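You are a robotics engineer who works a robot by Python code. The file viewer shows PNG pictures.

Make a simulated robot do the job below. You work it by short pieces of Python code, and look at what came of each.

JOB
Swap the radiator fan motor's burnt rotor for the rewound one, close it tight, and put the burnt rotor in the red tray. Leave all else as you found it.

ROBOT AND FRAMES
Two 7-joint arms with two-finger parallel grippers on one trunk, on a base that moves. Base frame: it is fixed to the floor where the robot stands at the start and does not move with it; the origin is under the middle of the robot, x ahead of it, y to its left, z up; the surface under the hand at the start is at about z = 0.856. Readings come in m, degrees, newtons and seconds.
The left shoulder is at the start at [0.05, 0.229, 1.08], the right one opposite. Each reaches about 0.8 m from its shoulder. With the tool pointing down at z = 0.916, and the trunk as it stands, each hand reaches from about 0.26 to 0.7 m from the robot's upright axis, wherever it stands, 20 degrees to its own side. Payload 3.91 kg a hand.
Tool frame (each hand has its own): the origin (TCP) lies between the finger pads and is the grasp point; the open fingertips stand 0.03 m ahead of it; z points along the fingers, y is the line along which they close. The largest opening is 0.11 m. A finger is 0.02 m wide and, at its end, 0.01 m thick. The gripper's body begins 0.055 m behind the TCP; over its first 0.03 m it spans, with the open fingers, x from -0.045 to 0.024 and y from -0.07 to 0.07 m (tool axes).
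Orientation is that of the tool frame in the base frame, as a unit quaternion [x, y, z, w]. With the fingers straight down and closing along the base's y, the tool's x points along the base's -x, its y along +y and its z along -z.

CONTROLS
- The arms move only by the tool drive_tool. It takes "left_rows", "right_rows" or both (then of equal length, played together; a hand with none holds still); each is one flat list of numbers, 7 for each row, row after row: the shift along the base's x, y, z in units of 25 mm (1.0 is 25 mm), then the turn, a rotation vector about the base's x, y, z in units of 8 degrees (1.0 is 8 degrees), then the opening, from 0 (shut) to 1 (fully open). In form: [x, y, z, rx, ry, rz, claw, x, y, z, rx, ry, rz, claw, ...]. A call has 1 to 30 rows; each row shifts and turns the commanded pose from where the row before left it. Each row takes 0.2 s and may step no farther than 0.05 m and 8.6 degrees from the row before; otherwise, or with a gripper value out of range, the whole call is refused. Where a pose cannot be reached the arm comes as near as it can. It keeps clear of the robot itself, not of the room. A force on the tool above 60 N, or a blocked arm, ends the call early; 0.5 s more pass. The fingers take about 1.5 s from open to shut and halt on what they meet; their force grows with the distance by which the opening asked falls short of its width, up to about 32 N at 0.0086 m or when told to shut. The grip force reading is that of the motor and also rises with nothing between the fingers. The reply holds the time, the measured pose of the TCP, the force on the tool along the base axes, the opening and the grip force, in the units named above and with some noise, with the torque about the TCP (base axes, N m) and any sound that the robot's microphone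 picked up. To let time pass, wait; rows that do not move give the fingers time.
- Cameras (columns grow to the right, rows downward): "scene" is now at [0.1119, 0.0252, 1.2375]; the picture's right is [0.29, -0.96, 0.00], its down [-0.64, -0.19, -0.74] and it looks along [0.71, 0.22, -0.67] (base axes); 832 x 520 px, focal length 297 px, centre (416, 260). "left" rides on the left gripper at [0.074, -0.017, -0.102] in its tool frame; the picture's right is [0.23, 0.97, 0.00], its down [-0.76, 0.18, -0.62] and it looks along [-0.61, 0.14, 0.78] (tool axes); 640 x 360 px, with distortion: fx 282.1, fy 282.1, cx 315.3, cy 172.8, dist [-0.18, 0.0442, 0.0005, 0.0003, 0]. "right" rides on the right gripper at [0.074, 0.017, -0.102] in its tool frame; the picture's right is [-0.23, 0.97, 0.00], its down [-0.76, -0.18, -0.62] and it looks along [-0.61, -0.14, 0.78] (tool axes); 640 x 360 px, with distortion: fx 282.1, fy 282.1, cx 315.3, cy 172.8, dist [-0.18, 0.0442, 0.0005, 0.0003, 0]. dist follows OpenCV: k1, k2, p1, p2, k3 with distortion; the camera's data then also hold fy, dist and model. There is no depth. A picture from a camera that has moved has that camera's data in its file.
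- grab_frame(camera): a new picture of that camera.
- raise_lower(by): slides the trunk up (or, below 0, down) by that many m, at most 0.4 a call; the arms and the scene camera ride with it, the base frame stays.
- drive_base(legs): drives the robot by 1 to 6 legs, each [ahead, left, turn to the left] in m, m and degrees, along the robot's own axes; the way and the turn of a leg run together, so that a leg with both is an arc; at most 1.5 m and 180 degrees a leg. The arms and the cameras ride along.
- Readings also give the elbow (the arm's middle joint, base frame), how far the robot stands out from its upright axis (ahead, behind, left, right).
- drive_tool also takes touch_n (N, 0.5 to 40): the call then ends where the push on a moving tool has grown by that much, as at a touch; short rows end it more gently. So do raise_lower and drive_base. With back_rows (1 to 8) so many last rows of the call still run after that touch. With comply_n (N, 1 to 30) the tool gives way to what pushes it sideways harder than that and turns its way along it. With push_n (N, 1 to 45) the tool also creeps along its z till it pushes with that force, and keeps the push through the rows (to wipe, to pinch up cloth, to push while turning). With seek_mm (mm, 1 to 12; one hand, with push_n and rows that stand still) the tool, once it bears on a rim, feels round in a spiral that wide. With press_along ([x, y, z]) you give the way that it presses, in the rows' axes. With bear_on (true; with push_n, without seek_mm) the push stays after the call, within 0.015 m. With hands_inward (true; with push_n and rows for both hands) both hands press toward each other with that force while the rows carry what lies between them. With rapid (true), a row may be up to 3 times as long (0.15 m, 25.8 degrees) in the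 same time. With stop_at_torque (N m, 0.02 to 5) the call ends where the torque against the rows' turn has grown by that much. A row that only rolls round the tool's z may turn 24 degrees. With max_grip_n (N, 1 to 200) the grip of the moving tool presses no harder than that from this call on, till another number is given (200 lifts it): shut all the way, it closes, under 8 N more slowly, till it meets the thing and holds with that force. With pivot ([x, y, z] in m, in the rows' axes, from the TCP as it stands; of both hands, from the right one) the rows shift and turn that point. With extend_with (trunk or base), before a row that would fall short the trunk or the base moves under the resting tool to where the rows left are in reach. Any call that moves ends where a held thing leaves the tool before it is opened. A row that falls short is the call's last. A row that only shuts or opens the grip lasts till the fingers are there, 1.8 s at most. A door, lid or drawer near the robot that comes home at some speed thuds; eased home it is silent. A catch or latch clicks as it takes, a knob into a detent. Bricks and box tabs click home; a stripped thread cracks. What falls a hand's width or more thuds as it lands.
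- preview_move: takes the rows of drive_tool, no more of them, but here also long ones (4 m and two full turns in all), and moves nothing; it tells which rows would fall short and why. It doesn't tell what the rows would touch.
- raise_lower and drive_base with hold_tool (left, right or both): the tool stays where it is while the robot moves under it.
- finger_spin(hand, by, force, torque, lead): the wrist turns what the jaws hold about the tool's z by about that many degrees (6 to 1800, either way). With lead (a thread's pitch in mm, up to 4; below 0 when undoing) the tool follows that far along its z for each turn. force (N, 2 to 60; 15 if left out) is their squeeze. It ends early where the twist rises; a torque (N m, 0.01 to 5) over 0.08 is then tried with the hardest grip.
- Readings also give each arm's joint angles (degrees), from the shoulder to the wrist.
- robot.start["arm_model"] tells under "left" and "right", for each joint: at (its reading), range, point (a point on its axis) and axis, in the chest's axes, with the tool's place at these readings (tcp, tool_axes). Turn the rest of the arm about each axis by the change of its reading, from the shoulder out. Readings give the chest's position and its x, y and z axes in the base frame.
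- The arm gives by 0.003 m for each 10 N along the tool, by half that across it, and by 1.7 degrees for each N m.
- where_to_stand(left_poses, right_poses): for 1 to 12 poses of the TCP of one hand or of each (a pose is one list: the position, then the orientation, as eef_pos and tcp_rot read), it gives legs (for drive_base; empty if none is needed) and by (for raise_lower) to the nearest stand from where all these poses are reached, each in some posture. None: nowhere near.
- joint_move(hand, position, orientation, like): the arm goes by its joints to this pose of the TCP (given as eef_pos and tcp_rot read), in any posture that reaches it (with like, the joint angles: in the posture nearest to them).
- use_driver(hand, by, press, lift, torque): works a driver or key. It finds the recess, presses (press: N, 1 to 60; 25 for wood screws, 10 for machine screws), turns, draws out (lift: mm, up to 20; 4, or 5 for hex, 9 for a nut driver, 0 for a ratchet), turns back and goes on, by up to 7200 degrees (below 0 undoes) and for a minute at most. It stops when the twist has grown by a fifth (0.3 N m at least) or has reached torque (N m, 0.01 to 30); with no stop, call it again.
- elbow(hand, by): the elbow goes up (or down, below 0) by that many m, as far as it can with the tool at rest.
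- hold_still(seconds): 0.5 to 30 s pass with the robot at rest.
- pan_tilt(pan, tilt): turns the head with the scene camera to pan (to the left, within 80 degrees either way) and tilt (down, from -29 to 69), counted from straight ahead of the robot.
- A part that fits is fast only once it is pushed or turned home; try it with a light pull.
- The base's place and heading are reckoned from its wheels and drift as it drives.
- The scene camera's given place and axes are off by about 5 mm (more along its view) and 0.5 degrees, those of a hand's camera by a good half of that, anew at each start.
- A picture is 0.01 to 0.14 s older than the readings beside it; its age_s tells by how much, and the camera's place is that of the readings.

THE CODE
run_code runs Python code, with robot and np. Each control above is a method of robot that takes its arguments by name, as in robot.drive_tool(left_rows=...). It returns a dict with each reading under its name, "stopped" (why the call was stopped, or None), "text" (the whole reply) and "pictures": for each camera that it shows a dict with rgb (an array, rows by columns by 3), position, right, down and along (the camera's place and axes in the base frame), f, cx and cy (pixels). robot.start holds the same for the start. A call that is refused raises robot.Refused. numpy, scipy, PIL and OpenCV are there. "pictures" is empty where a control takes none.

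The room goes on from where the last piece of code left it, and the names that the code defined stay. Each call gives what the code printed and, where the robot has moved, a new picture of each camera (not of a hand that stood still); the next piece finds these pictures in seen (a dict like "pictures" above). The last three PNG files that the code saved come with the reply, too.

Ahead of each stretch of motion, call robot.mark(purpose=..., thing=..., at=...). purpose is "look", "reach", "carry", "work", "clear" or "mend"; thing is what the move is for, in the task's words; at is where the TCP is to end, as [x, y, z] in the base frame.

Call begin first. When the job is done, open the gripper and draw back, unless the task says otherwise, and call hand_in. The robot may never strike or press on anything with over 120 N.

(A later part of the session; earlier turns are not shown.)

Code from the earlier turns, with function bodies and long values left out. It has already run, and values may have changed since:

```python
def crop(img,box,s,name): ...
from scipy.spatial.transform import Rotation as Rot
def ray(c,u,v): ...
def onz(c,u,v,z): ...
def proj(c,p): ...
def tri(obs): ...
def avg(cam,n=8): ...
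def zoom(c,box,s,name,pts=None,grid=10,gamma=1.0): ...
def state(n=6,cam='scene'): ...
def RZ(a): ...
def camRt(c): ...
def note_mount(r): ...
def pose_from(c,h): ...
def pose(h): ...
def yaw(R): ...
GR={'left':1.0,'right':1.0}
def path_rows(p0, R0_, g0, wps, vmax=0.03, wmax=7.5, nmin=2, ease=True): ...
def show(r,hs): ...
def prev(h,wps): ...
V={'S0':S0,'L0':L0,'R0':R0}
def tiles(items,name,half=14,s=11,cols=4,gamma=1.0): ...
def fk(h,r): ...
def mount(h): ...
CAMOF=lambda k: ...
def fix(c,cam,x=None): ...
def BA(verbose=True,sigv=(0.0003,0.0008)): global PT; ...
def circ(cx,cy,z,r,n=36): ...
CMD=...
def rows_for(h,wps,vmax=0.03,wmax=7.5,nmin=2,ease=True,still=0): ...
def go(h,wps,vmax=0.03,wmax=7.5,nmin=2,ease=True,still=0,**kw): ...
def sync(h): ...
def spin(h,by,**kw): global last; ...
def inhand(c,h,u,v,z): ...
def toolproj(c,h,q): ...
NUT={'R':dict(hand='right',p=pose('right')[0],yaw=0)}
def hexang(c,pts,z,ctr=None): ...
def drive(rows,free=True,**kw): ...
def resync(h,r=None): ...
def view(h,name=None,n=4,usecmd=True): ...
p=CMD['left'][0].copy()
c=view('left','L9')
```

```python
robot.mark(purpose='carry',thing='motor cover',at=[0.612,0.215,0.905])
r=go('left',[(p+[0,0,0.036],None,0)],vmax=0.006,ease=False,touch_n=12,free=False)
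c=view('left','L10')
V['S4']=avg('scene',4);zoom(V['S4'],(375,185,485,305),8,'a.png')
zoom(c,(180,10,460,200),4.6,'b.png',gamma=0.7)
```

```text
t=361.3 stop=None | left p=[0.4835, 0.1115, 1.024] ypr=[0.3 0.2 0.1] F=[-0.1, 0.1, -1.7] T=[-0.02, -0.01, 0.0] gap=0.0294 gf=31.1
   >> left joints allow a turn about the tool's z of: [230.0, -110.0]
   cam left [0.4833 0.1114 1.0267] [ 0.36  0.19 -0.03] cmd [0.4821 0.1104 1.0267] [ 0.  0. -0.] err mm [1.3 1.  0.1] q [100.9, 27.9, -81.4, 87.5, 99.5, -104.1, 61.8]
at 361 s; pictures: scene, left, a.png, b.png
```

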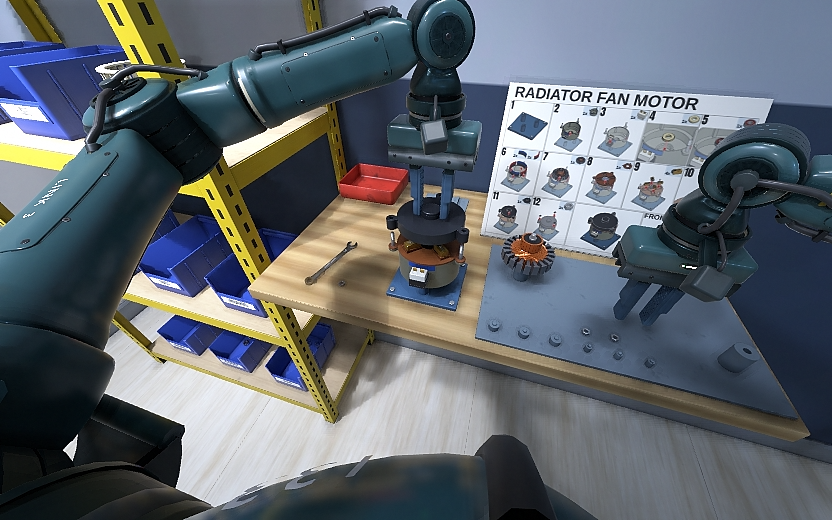

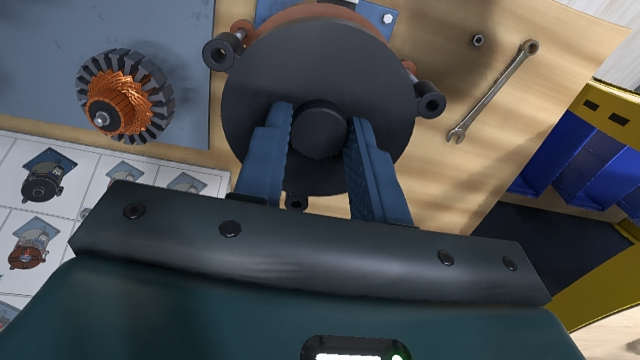

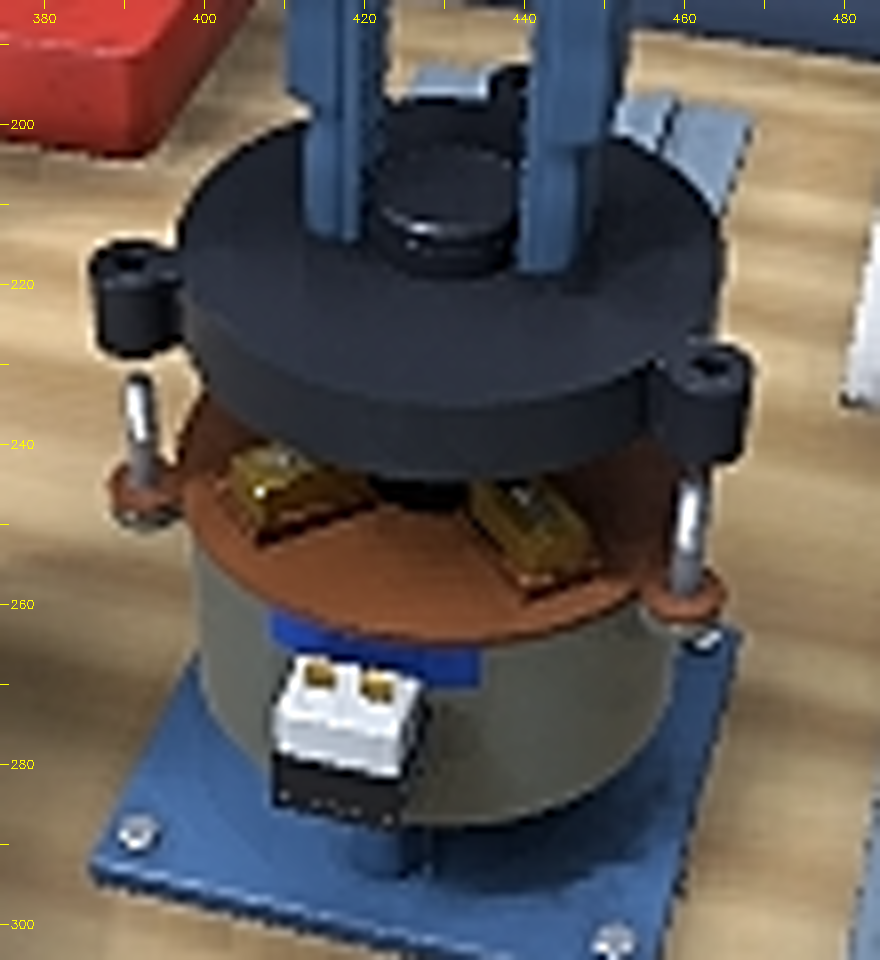

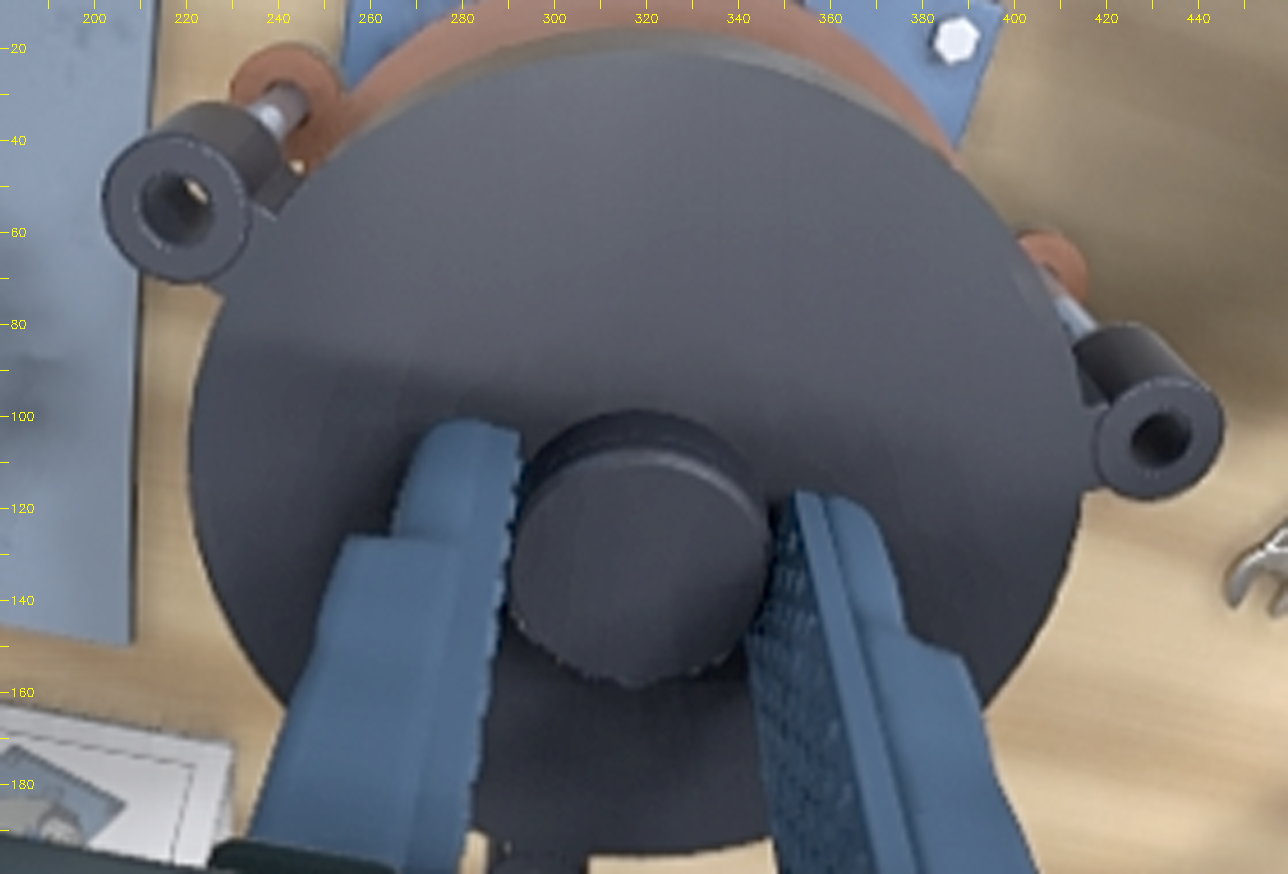

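```python
prev('left',[([0.612,0.215,1.03],RZ(0),0),([0.612,0.215,0.90],RZ(0),0)])
r=go('left',[([0.484,0.112,1.042],RZ(0),0),([0.55,0.165,1.045],RZ(0),0),([0.605,0.21,1.02],RZ(0),0),([0.612,0.215,0.97],RZ(0),0),([0.612,0.215,0.912],RZ(0),0)],vmax=0.024)
r=go('left',[([0.612,0.215,0.892],RZ(0),0)],vmax=0.003,ease=False,touch_n=4,free=False)
c=view('left','L11')
V['S5']=avg('scene',6);zoom(V['S5'],(380,195,480,295),11,'a.png',gamma=0.75)
zoom(c,(180,0,460,200),4.6,'b.png',gamma=0.7)
```

```text
every row is in reach
t=364.3 stop=None | left p=[0.6123, 0.2162, 0.9099] ypr=[0.3 0.2 0.1] F=[-0.5, -0.6, -1.5] T=[0.01, -0.01, -0.02] gap=0.0294 gf=32.2
   >> left joints allow a turn about the tool's z of: [200.0, -140.0]
   cam left [0.6132 0.2149 0.9118] [0.25 0.22 0.06] cmd [0.612 0.215 0.912] [ 0.  0. -0.] err mm [ 1.2 -0.1 -0.2] q [91.8, 24.8, -89.8, 53.3, 90.8, -92.0, 28.7]
t=366.2 stop=stopped in row 7 (left hand): the force on the tool changed by as much as was asked; the commanded pose now lies on the row's line, as far along as the tool got | left p=[0.6131, 0.2148, 0.8987] ypr=[0.3 0.2 0.1] F=[0.3, -0.3, -0.7] T=[0.02, -0.03, 0.03] gap=0.0294 gf=31.6
   >> left joints allow a turn about the tool's z of: [200.0, -140.0] / stopped in row 7 (left hand): the force on the tool changed by as much as was asked; the commanded pose now lies on the row's line, as far along as the tool got
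   cam left [0.6134 0.2131 0.9   ] [0.32 0.07 0.02] cmd [0.6121 0.215  0.9001] [ 0.  0. -0.] err mm [ 1.3 -1.9 -0. ] q [90.5, 24.5, -89.7, 52.8, 90.1, -90.9, 28.6]
at 366 s; pictures: scene, left, a.png, b.png
```

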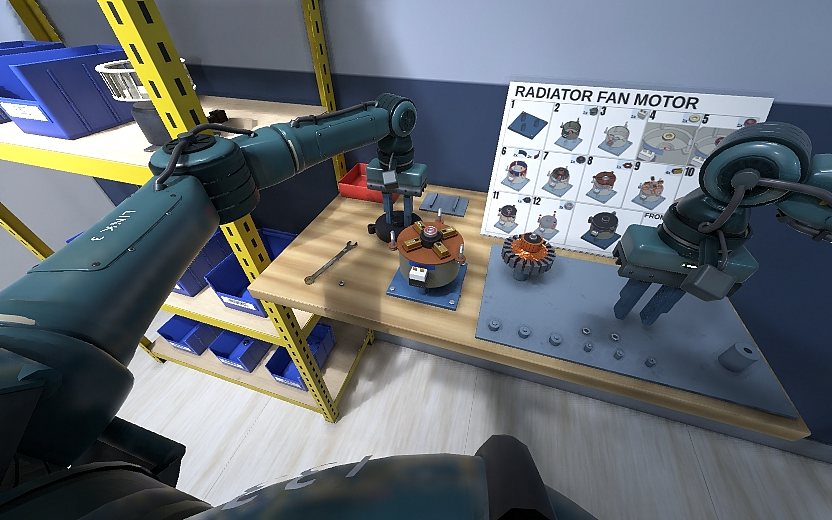

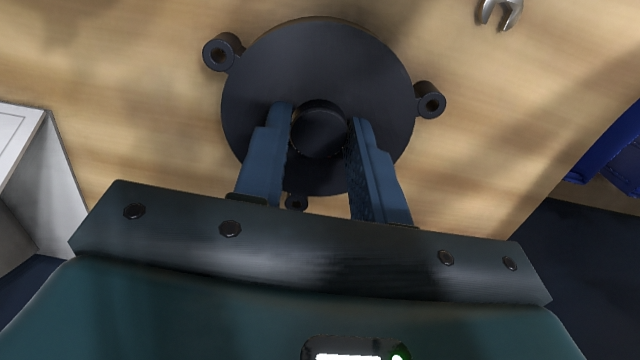

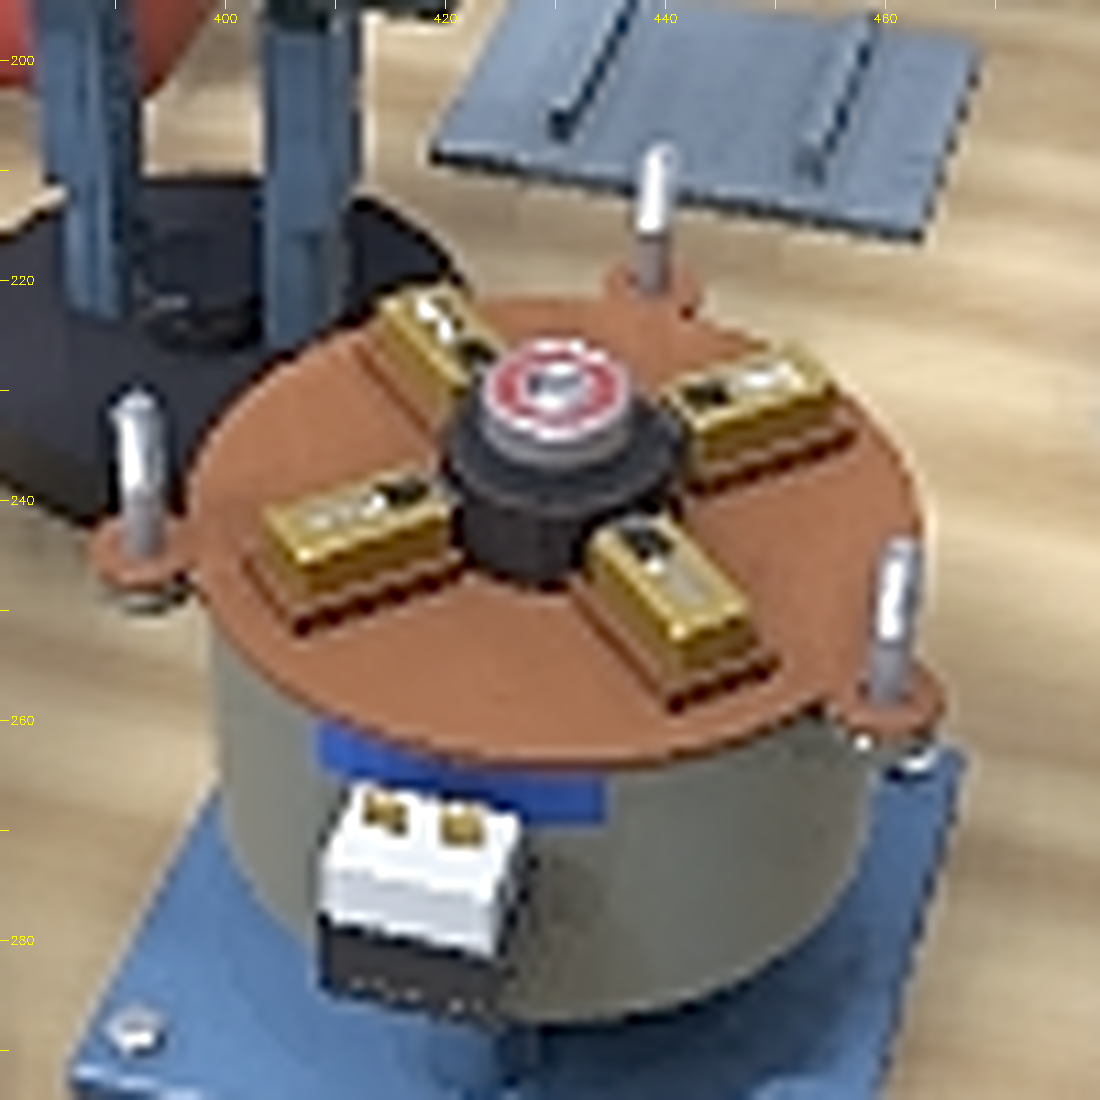

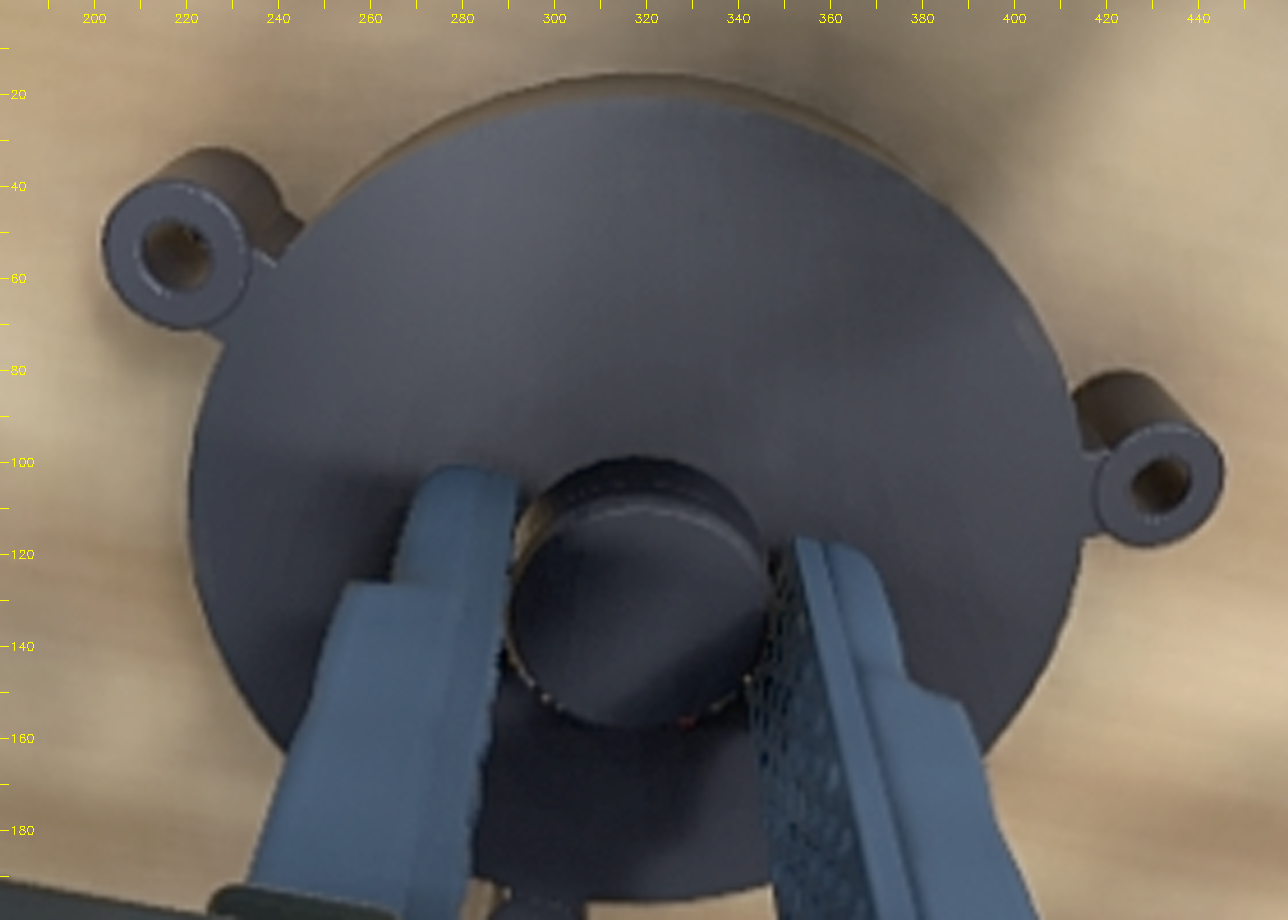

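```python
COV1=[CMD['left'][0].copy(),CMD['left'][1]]
robot.mark(purpose='clear',thing='motor cover',at=[0.57,0.29,1.02])
r=drive({'left':[[0,0,0,0,0,0,0.42]]},free=False)
c=view('left','L12')
rl=rows_for('left',[([0.612,0.215,0.95],RZ(0),0.42),([0.595,0.25,1.0],RZ(0),0.42),([0.57,0.29,1.02],RZ(0),0.42)],vmax=0.028)
rr=rows_for('right',[([0.44,-0.17,1.0],RZ(0),0.25),([0.46,-0.04,1.035],RZ(0),0.33),([0.4818,0.1106,1.03],RZ(0),0.36),([0.4818,0.1106,1.012],RZ(0),0.36)],vmax=0.028)
robot.mark(purpose='reach',thing='upper bearing',at=[0.4818,0.1106,0.985])
r=drive({'left':rl,'right':rr})
c=view('right','R17',6);view('left','L13')
zoom(c,(190,10,440,200),5.2,'a.png',gamma=0.75)
V['S6']=avg('scene',4)
```

```text
t=366.8 stop=None | left p=[0.6131, 0.2148, 0.8987] ypr=[0.3 0.2 0.1] F=[0.0, -0.2, -0.7] T=[0.0, -0.05, -0.02] gap=0.0469 gf=0.1
   >> left joints allow a turn about the tool's z of: [200.0, -140.0]
   cam left [0.6134 0.2131 0.8999] [0.32 0.07 0.02] cmd [0.6121 0.215  0.9001] [ 0.  0. -0.] err mm [ 1.3 -1.9 -0.1] q [90.5, 24.5, -89.7, 52.9, 90.0, -90.9, 28.6]
t=370.4 stop=None | left p=[0.5701, 0.2906, 1.0174] ypr=[0.3 0.2 0.1] F=[-0.6, -0.2, 0.8] T=[-0.01, -0.01, 0.02] gap=0.0469 gf=0.0 | right p=[0.4814, 0.1113, 1.0125] ypr=[0.  0.  0.1] F=[0.3, -0.3, -0.6] T=[0.04, 0.01, 0.0] gap=0.0394 gf=0.0
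   >> left joints allow a turn about the tool's z of: [190.0, -140.0] / right joints allow a turn about the tool's z of: [290.0, -50.0]
   cam left [0.5706 0.2886 1.0202] [ 0.28  0.1  -0.07] cmd [0.57 0.29 1.02] [ 0.  0. -0.] err mm [ 0.6 -1.4  0.2] q [101.6, 37.8, -86.1, 63.7, 93.5, -104.0, 27.0]
   cam right [0.4812 0.1126 1.0118] [-0.17 -0.01  0.06] cmd [0.4818 0.1106 1.012 ] [ 0.  0. -0.] err mm [-0.6  2.  -0.2] q [104.2, -10.9, -87.5, 53.7, -78.5, 98.0, -114.2]
at 370 s; pictures: scene, right, left, a.png
```

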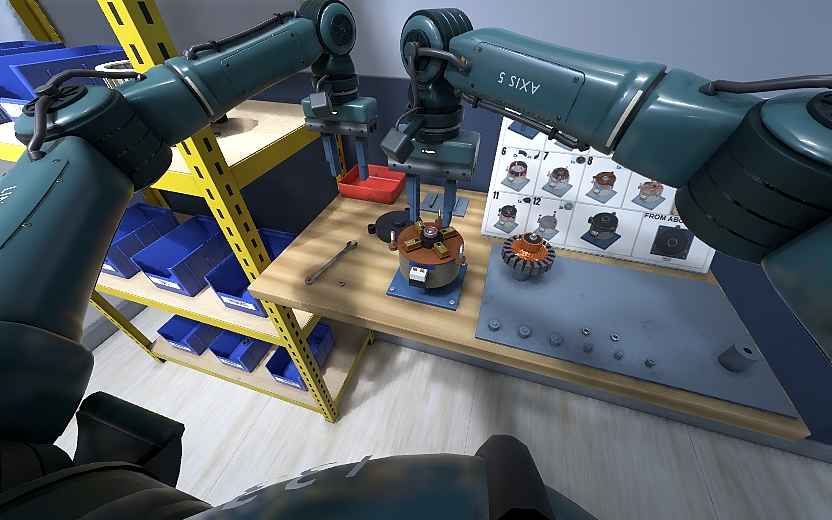

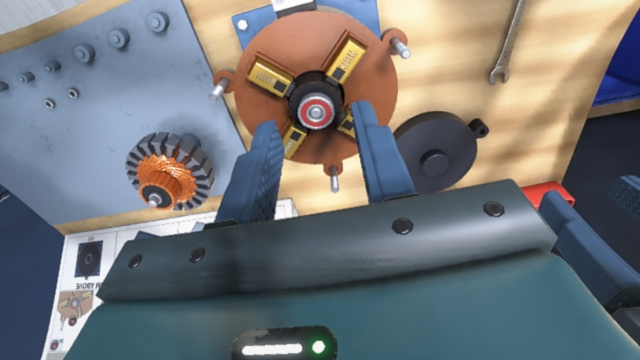

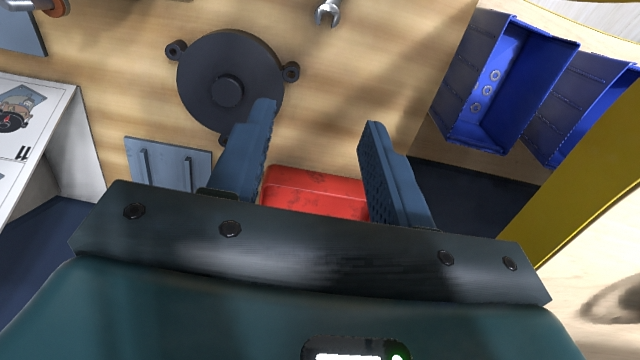

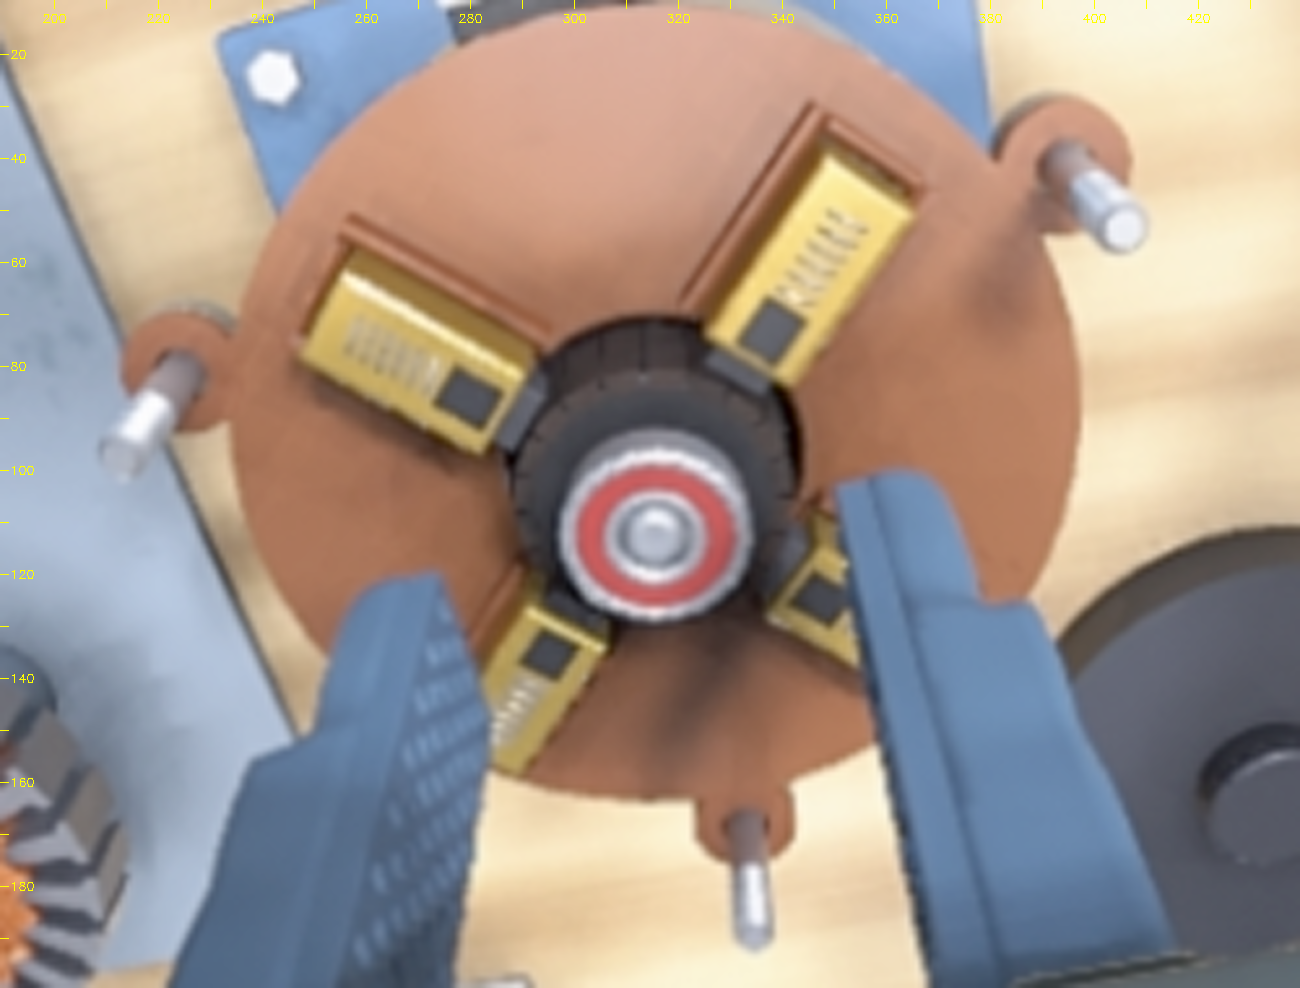

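```python
c=fix(V['R17'],'right');cs=fix(V['S5'],'scene')
print('bearing',tri([(c,315.8,112.3),(cs,430,229.6)]))
print('sL tip',tri([(c,405.8,53.8),(cs,391.8,230.8)]),'sR',tri([(c,213,97.5),(cs,461.6,244)]),'sB',tri([(c,334.3,189.5),(cs,439.5,208.3)]))
print('holder FR outer corners',tri([(c,256,62),(cs,441.5,252.3)]),tri([(c,247.3,78),(cs,448,249.5)]))
print('holder FL outer corners',tri([(c,349.5,38.3),(cs,407.3,245)]),tri([(c,365.3,50),(cs,403.3,241)]))
AX=np.array([0.4820,0.1108])
def circ_proj(c,items,ax=AX): return proj(c,np.vstack([circ(ax[0],ax[1],z,r,n) for z,r,n in items]))
items=[(0.9625,0.011,30),(0.9555,0.011,30),(0.952,0.016,40),(0.9405,0.052,90),(0.9405,0.0175,40)]
zoom(c,(220,5,410,175),7,'a.png',pts=circ_proj(c,items),gamma=0.75)
zoom(cs,(390,210,470,275),14,'b.png',pts=circ_proj(cs,items),gamma=0.75)
cl=fix(V['L7'],'left')
zoom(cl,(50,50,175,170),9,'c.png',gamma=0.75)
```

```text
bearing (array([0.4824, 0.1111, 0.9638]), [array([-0.6,  0.5]), array([-0.3,  0.1])])
sL tip (array([0.4573, 0.1655, 0.9676]), [array([ 0., -0.]), array([0., 0.])]) sR (array([0.4575, 0.0563, 0.9664]), [array([-0.7,  1. ]), array([-0.4,  0.3])]) sB (array([0.5421, 0.1105, 0.9671]), [array([-0.3,  0.5]), array([-0.2,  0.1])])
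holder FR outer corners (array([0.4482, 0.0835, 0.9513]), [array([-0.6,  0.6]), array([-0.3,  0.1])]) (array([0.4558, 0.0754, 0.9526]), [array([-0.7,  0.8]), array([-0.4,  0.2])])
holder FL outer corners (array([0.4473, 0.1381, 0.9534]), [array([-1.4,  0.9]), array([-0.6,  0. ])]) (array([0.4553, 0.1464, 0.9533]), [array([-0.,  0.]), array([-0.,  0.])])
at 370 s; pictures: a.png, b.png, c.png
```

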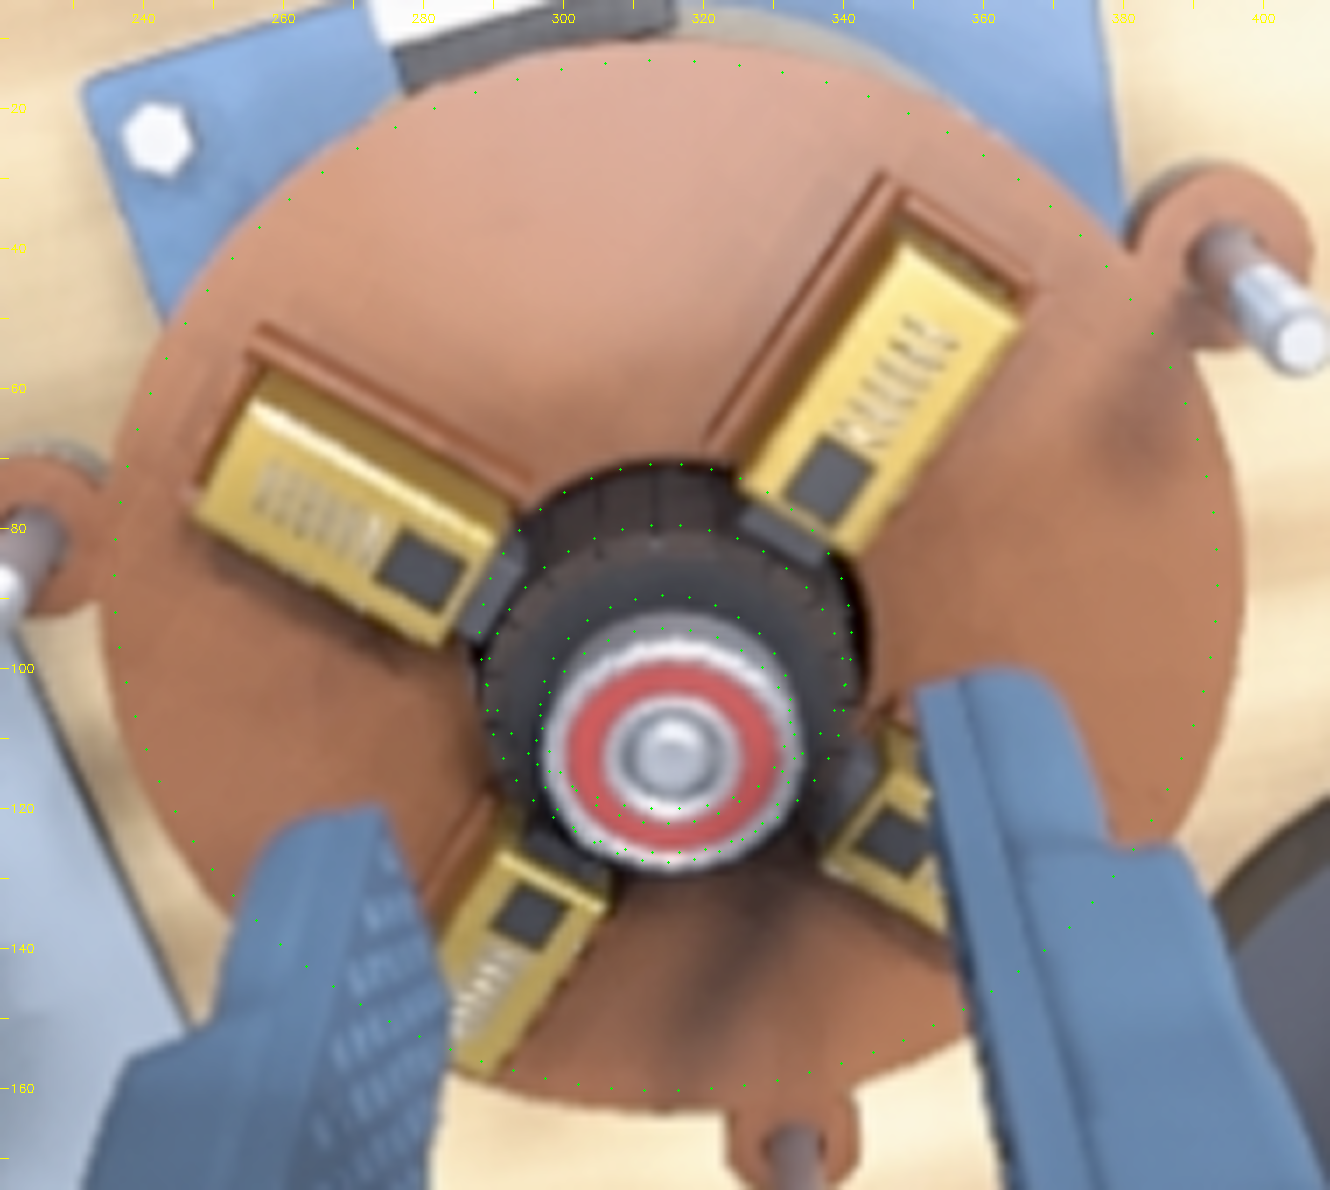

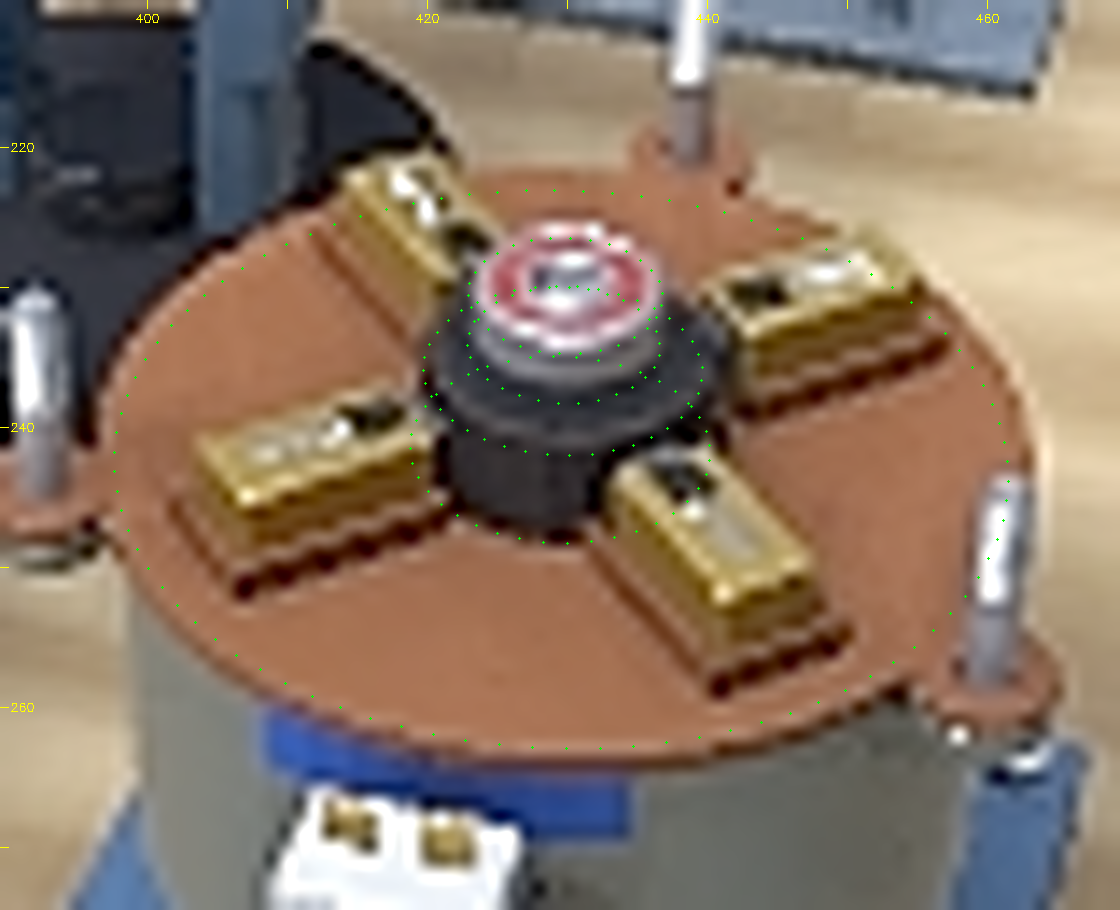

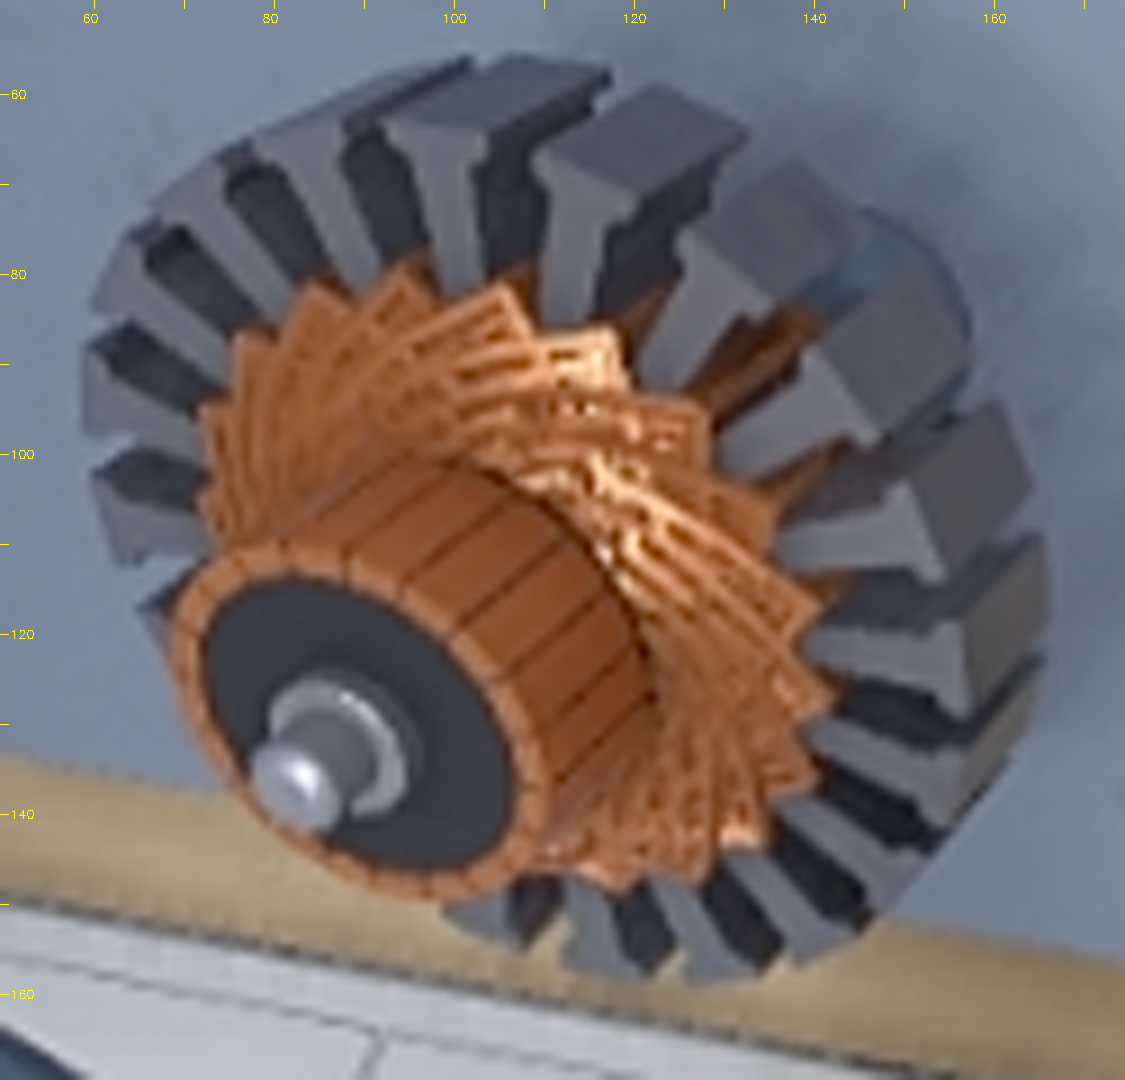

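```python
def target(h,name,pt):
    # where the aim must go (xy) so that the tool axis passes through pt as seen in that picture
    p,R=pose_from(V[name],h)
    return np.array(pt)+(VC[name]-p)
VC={'R17':CMD['right'][0].copy()}
_view0=view
def view(h,name=None,n=4,usecmd=True):
    c=_view0(h,name,n,usecmd)
    if name: VC[name]=CMD[h][0].copy()
    return c
c=fix(V['R17'],'right')
b=onz(c,315.7,112.4,0.9635);tg=target('right','R17',b);print(b,tg,CMD['right'][0])
r=go('right',[([tg[0],tg[1],0.9868],RZ(0),0.29)],vmax=0.008)
c=view('right','R18')
zoom(c,(260,70,380,170),9,'a.png',pts=[toolproj(V['R18'],'right',q) for q in circ(0,0,0.0233,0.011)],gamma=0.75)
```

```text
[0.4823 0.1114 0.9635] [0.4825 0.1109 0.9634] [0.4817 0.1108 1.012 ]
t=371.7 stop=None | right p=[0.48, 0.1116, 0.9866] ypr=[ 0.  -0.1  0.2] F=[0.1, -0.2, -0.1] T=[-0.01, 0.0, 0.0] gap=0.0316 gf=0.1
   >> right joints allow a turn about the tool's z of: [290.0, -60.0]
   cam right [0.4821 0.1125 0.9873] [-0.07 -0.13  0.12] cmd [0.4825 0.1109 0.9868] [ 0.  0. -0.] err mm [-0.4  1.6  0.5] q [101.8, -10.0, -88.9, 56.3, -79.8, 95.5, -113.1]
at 372 s; pictures: scene, right, a.png
```

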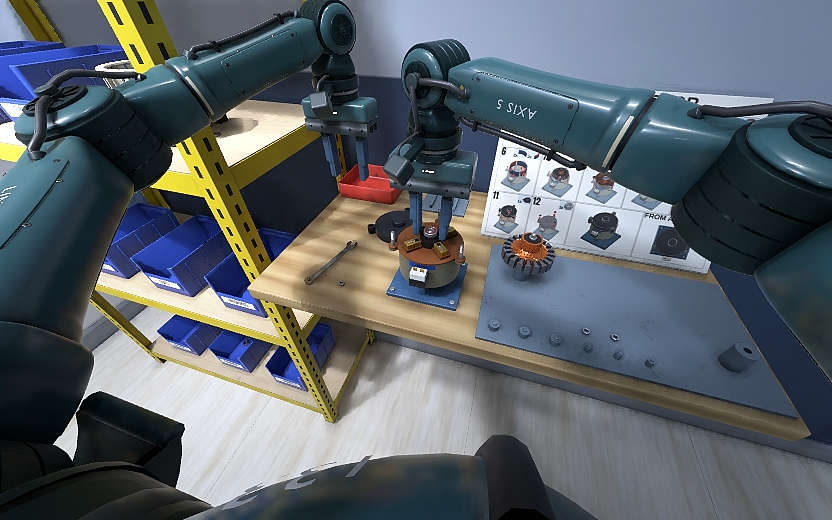

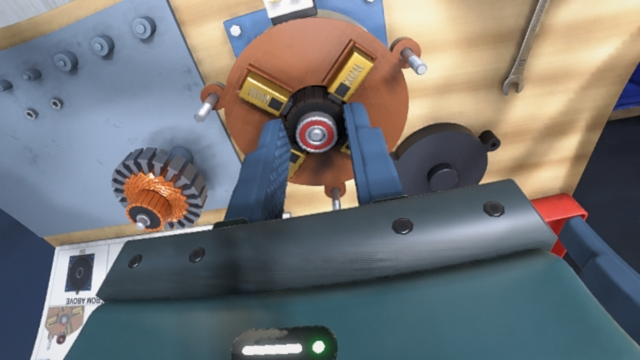

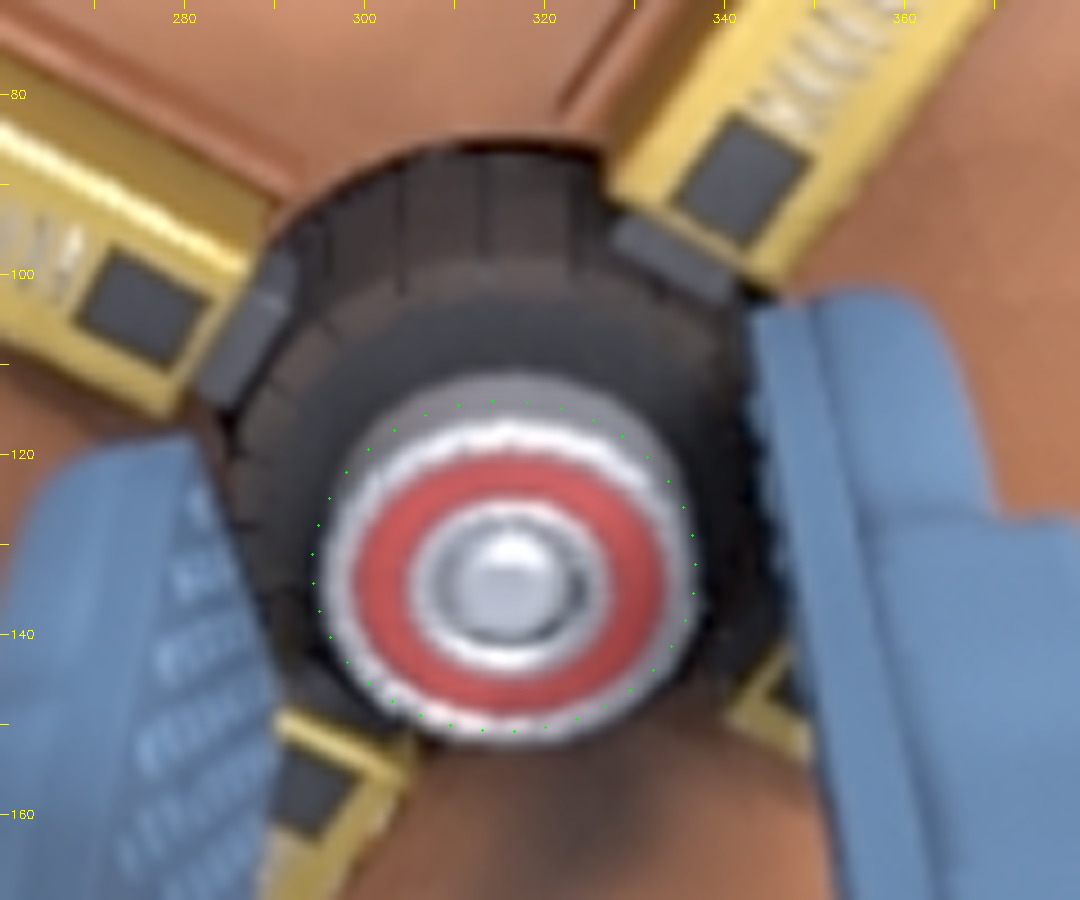

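```python
p=CMD['right'][0].copy()
r=drive({'right':[[0.02,0.01,0,0,0,0,0.25],[0]*7,[0]*7]},free=False)
view('right','R19');BRG0=CMD['right'][0].copy()
robot.mark(purpose='work',thing='upper bearing',at=[p[0],p[1],1.0])
p=CMD['right'][0].copy()
r=go('right',[(p+[0,0,0.012],None,0)],vmax=0.001,ease=False,touch_n=6,free=False)
c=view('right','R20')
zoom(c,(240,50,400,190),7,'a.png',gamma=0.75)
```

```text
t=372.9 stop=None | right p=[0.4809, 0.1113, 0.9876] ypr=[ 0.  -0.1  0.2] F=[-0.1, -0.5, 0.0] T=[0.0, 0.0, -0.02] gap=0.0209 gf=32.5
   >> right joints allow a turn about the tool's z of: [290.0, -60.0]
   cam right [0.4832 0.1105 0.9872] [-0.12 -0.14  0.12] cmd [0.4828 0.1113 0.9868] [ 0.  0. -0.] err mm [ 0.5 -0.9  0.4] q [101.7, -10.0, -88.9, 56.1, -79.9, 95.5, -113.2]
t=375.9 stop=None | right p=[0.4817, 0.1111, 0.9996] ypr=[ 0.  -0.1  0.2] F=[-0.3, -0.5, -0.3] T=[-0.03, 0.01, -0.02] gap=0.0209 gf=32.3
   >> right joints allow a turn about the tool's z of: [290.0, -50.0]
   cam right [0.4833 0.1101 1.0008] [-0.12 -0.16  0.1 ] cmd [0.4828 0.1113 0.9988] [ 0.  0. -0.] err mm [ 0.5 -1.2  2. ] q [102.9, -10.3, -88.2, 55.1, -79.3, 96.6, -113.7]
at 376 s; pictures: scene, right, a.png
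```

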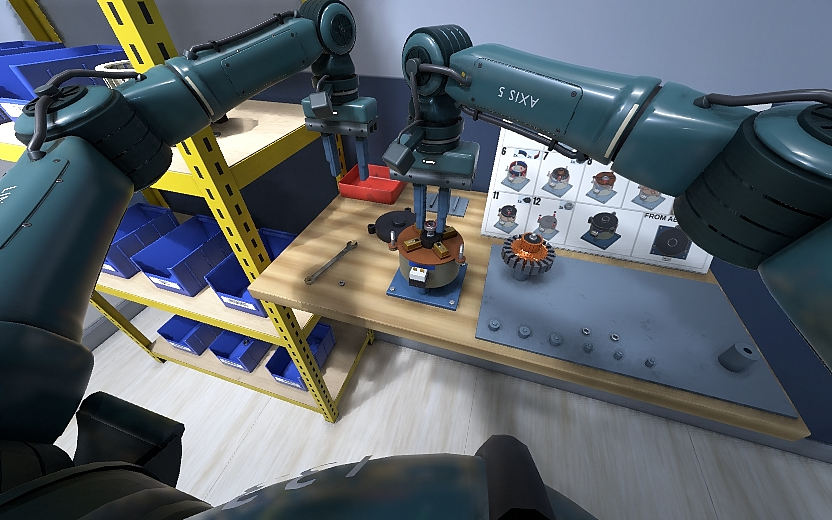

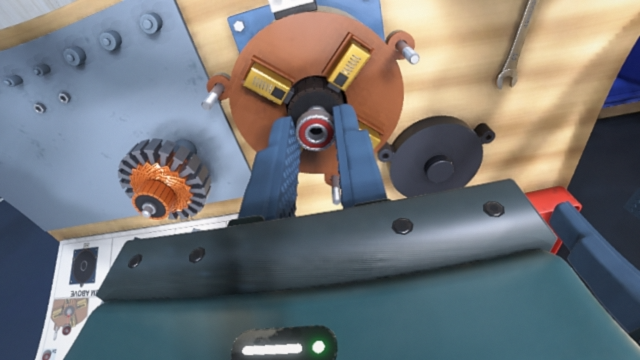

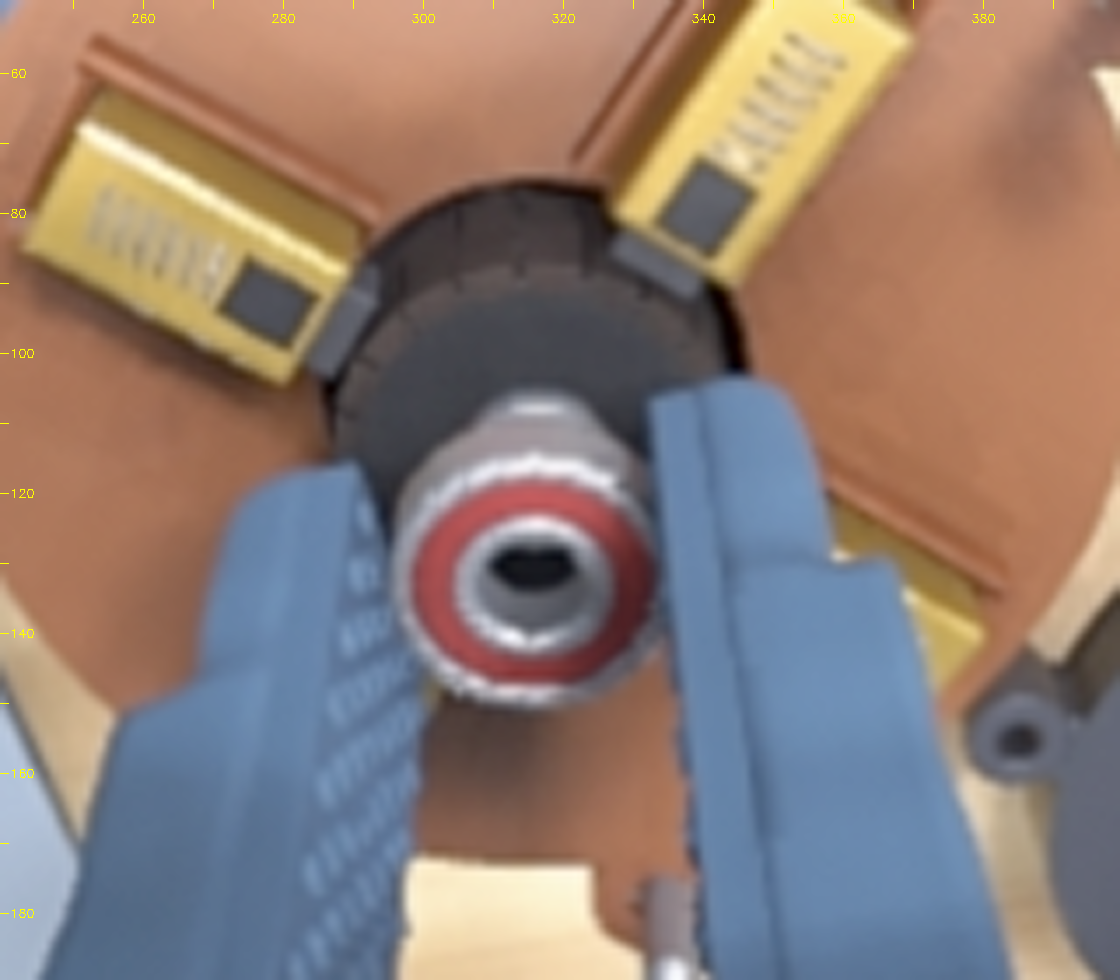

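```python
robot.mark(purpose='carry',thing='upper bearing',at=[0.445,-0.10,0.887])
r=go('right',[([0.4825,0.111,1.015],RZ(0),0),([0.47,0.07,1.025],RZ(0),0),([0.447,-0.07,1.0],RZ(0),0),([0.445,-0.10,0.95],RZ(0),0),([0.445,-0.10,0.894],RZ(0),0)],vmax=0.028)
r=go('right',[([0.445,-0.10,0.882],RZ(0),0)],vmax=0.0025,ease=False,touch_n=3,free=False)
c=view('right','R21')
zoom(c,(260,70,380,170),8,'a.png',gamma=0.75)
V['S7']=avg('scene',6);zoom(V['S7'],(385,200,475,275),13,'b.png',gamma=0.75)
c=fix(V['R17'],'right')
# pocket end walls and plate rim
for z in(0.9415,0.9445):
    for n,uv in dict(FRwall_a=(255,54.7),FRwall_b=(245.6,75),FLwall_a=(349,31),FLwall_b=(368,45.3),FRrail_end=(257.5,50.8),FLrail_end=(345.7,29.2)).items():
        q=onz(c,*uv,z)[:2]-[0.4823,0.1112];print(z,n,np.round(Rot.from_euler('z',135 if 'FR' in n else -135,degrees=True).apply([*q,0])[:2]*1000,1))
rim=[(234,92),(397.5,88),(314,10.3),(312,163.3),(262,30),(372,33)]
print([np.round(np.linalg.norm(onz(c,*uv,0.9415)[:2]-[0.4823,0.1112])*1000,1) for uv in rim])
```

```text
t=379.0 stop=None | right p=[0.4455, -0.1008, 0.893] ypr=[ 0.  -0.1  0.2] F=[-0.4, 0.4, -0.7] T=[-0.01, 0.01, 0.01] gap=0.0209 gf=32.3
   >> right joints allow a turn about the tool's z of: [280.0, -60.0]
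   cam right [ 0.4449 -0.0983  0.8951] [-0.1  -0.09  0.11] cmd [ 0.445 -0.1    0.894] [ 0.  0. -0.] err mm [-0.1  1.7  1.1] q [94.5, 31.7, -94.8, 101.9, -86.8, 86.8, -110.0]
t=380.6 stop=stopped in row 5 (right hand): the force on the tool changed by as much as was asked; the commanded pose now lies on the row's line, as far along as the tool got | right p=[0.4451, -0.0996, 0.8857] ypr=[ 0.  -0.1  0.2] F=[-0.8, -0.7, 1.7] T=[-0.02, 0.04, -0.03] gap=0.0209 gf=32.4
   >> right joints allow a turn about the tool's z of: [280.0, -60.0] / stopped in row 5 (right hand): the force on the tool changed by as much as was asked; the commanded pose now lies on the row's line, as far along as the tool got
   cam right [ 0.446  -0.0987  0.886 ] [-0.05 -0.16  0.15] cmd [ 0.445 -0.1    0.886] [ 0.  0. -0.] err mm [1.  1.3 0. ] q [93.7, 31.7, -95.2, 102.0, -87.6, 86.1, -109.9]
0.9415 FRwall_a [46.3 -5.3]
0.9415 FRwall_b [45.9  9.4]
0.9415 FLwall_a [46.4  5.5]
0.9415 FLwall_b [45.7 -8.8]
0.9415 FRrail_end [46.  -8.2]
0.9415 FLrail_end [46.2  7.7]
0.9445 FRwall_a [46.2 -6.3]
0.9445 FRwall_b [45.8  8.2]
0.9445 FLwall_a [46.7  6.1]
0.9445 FLwall_b [46.1 -8. ]
0.9445 FRrail_end [45.9 -9.2]
0.9445 FLrail_end [46.5  8.3]
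[np.float64(53.5), np.float64(54.1), np.float64(53.9), np.float64(54.0), np.float64(53.3), np.float64(53.3)]
at 381 s; pictures: scene, right, a.png, b.png
```

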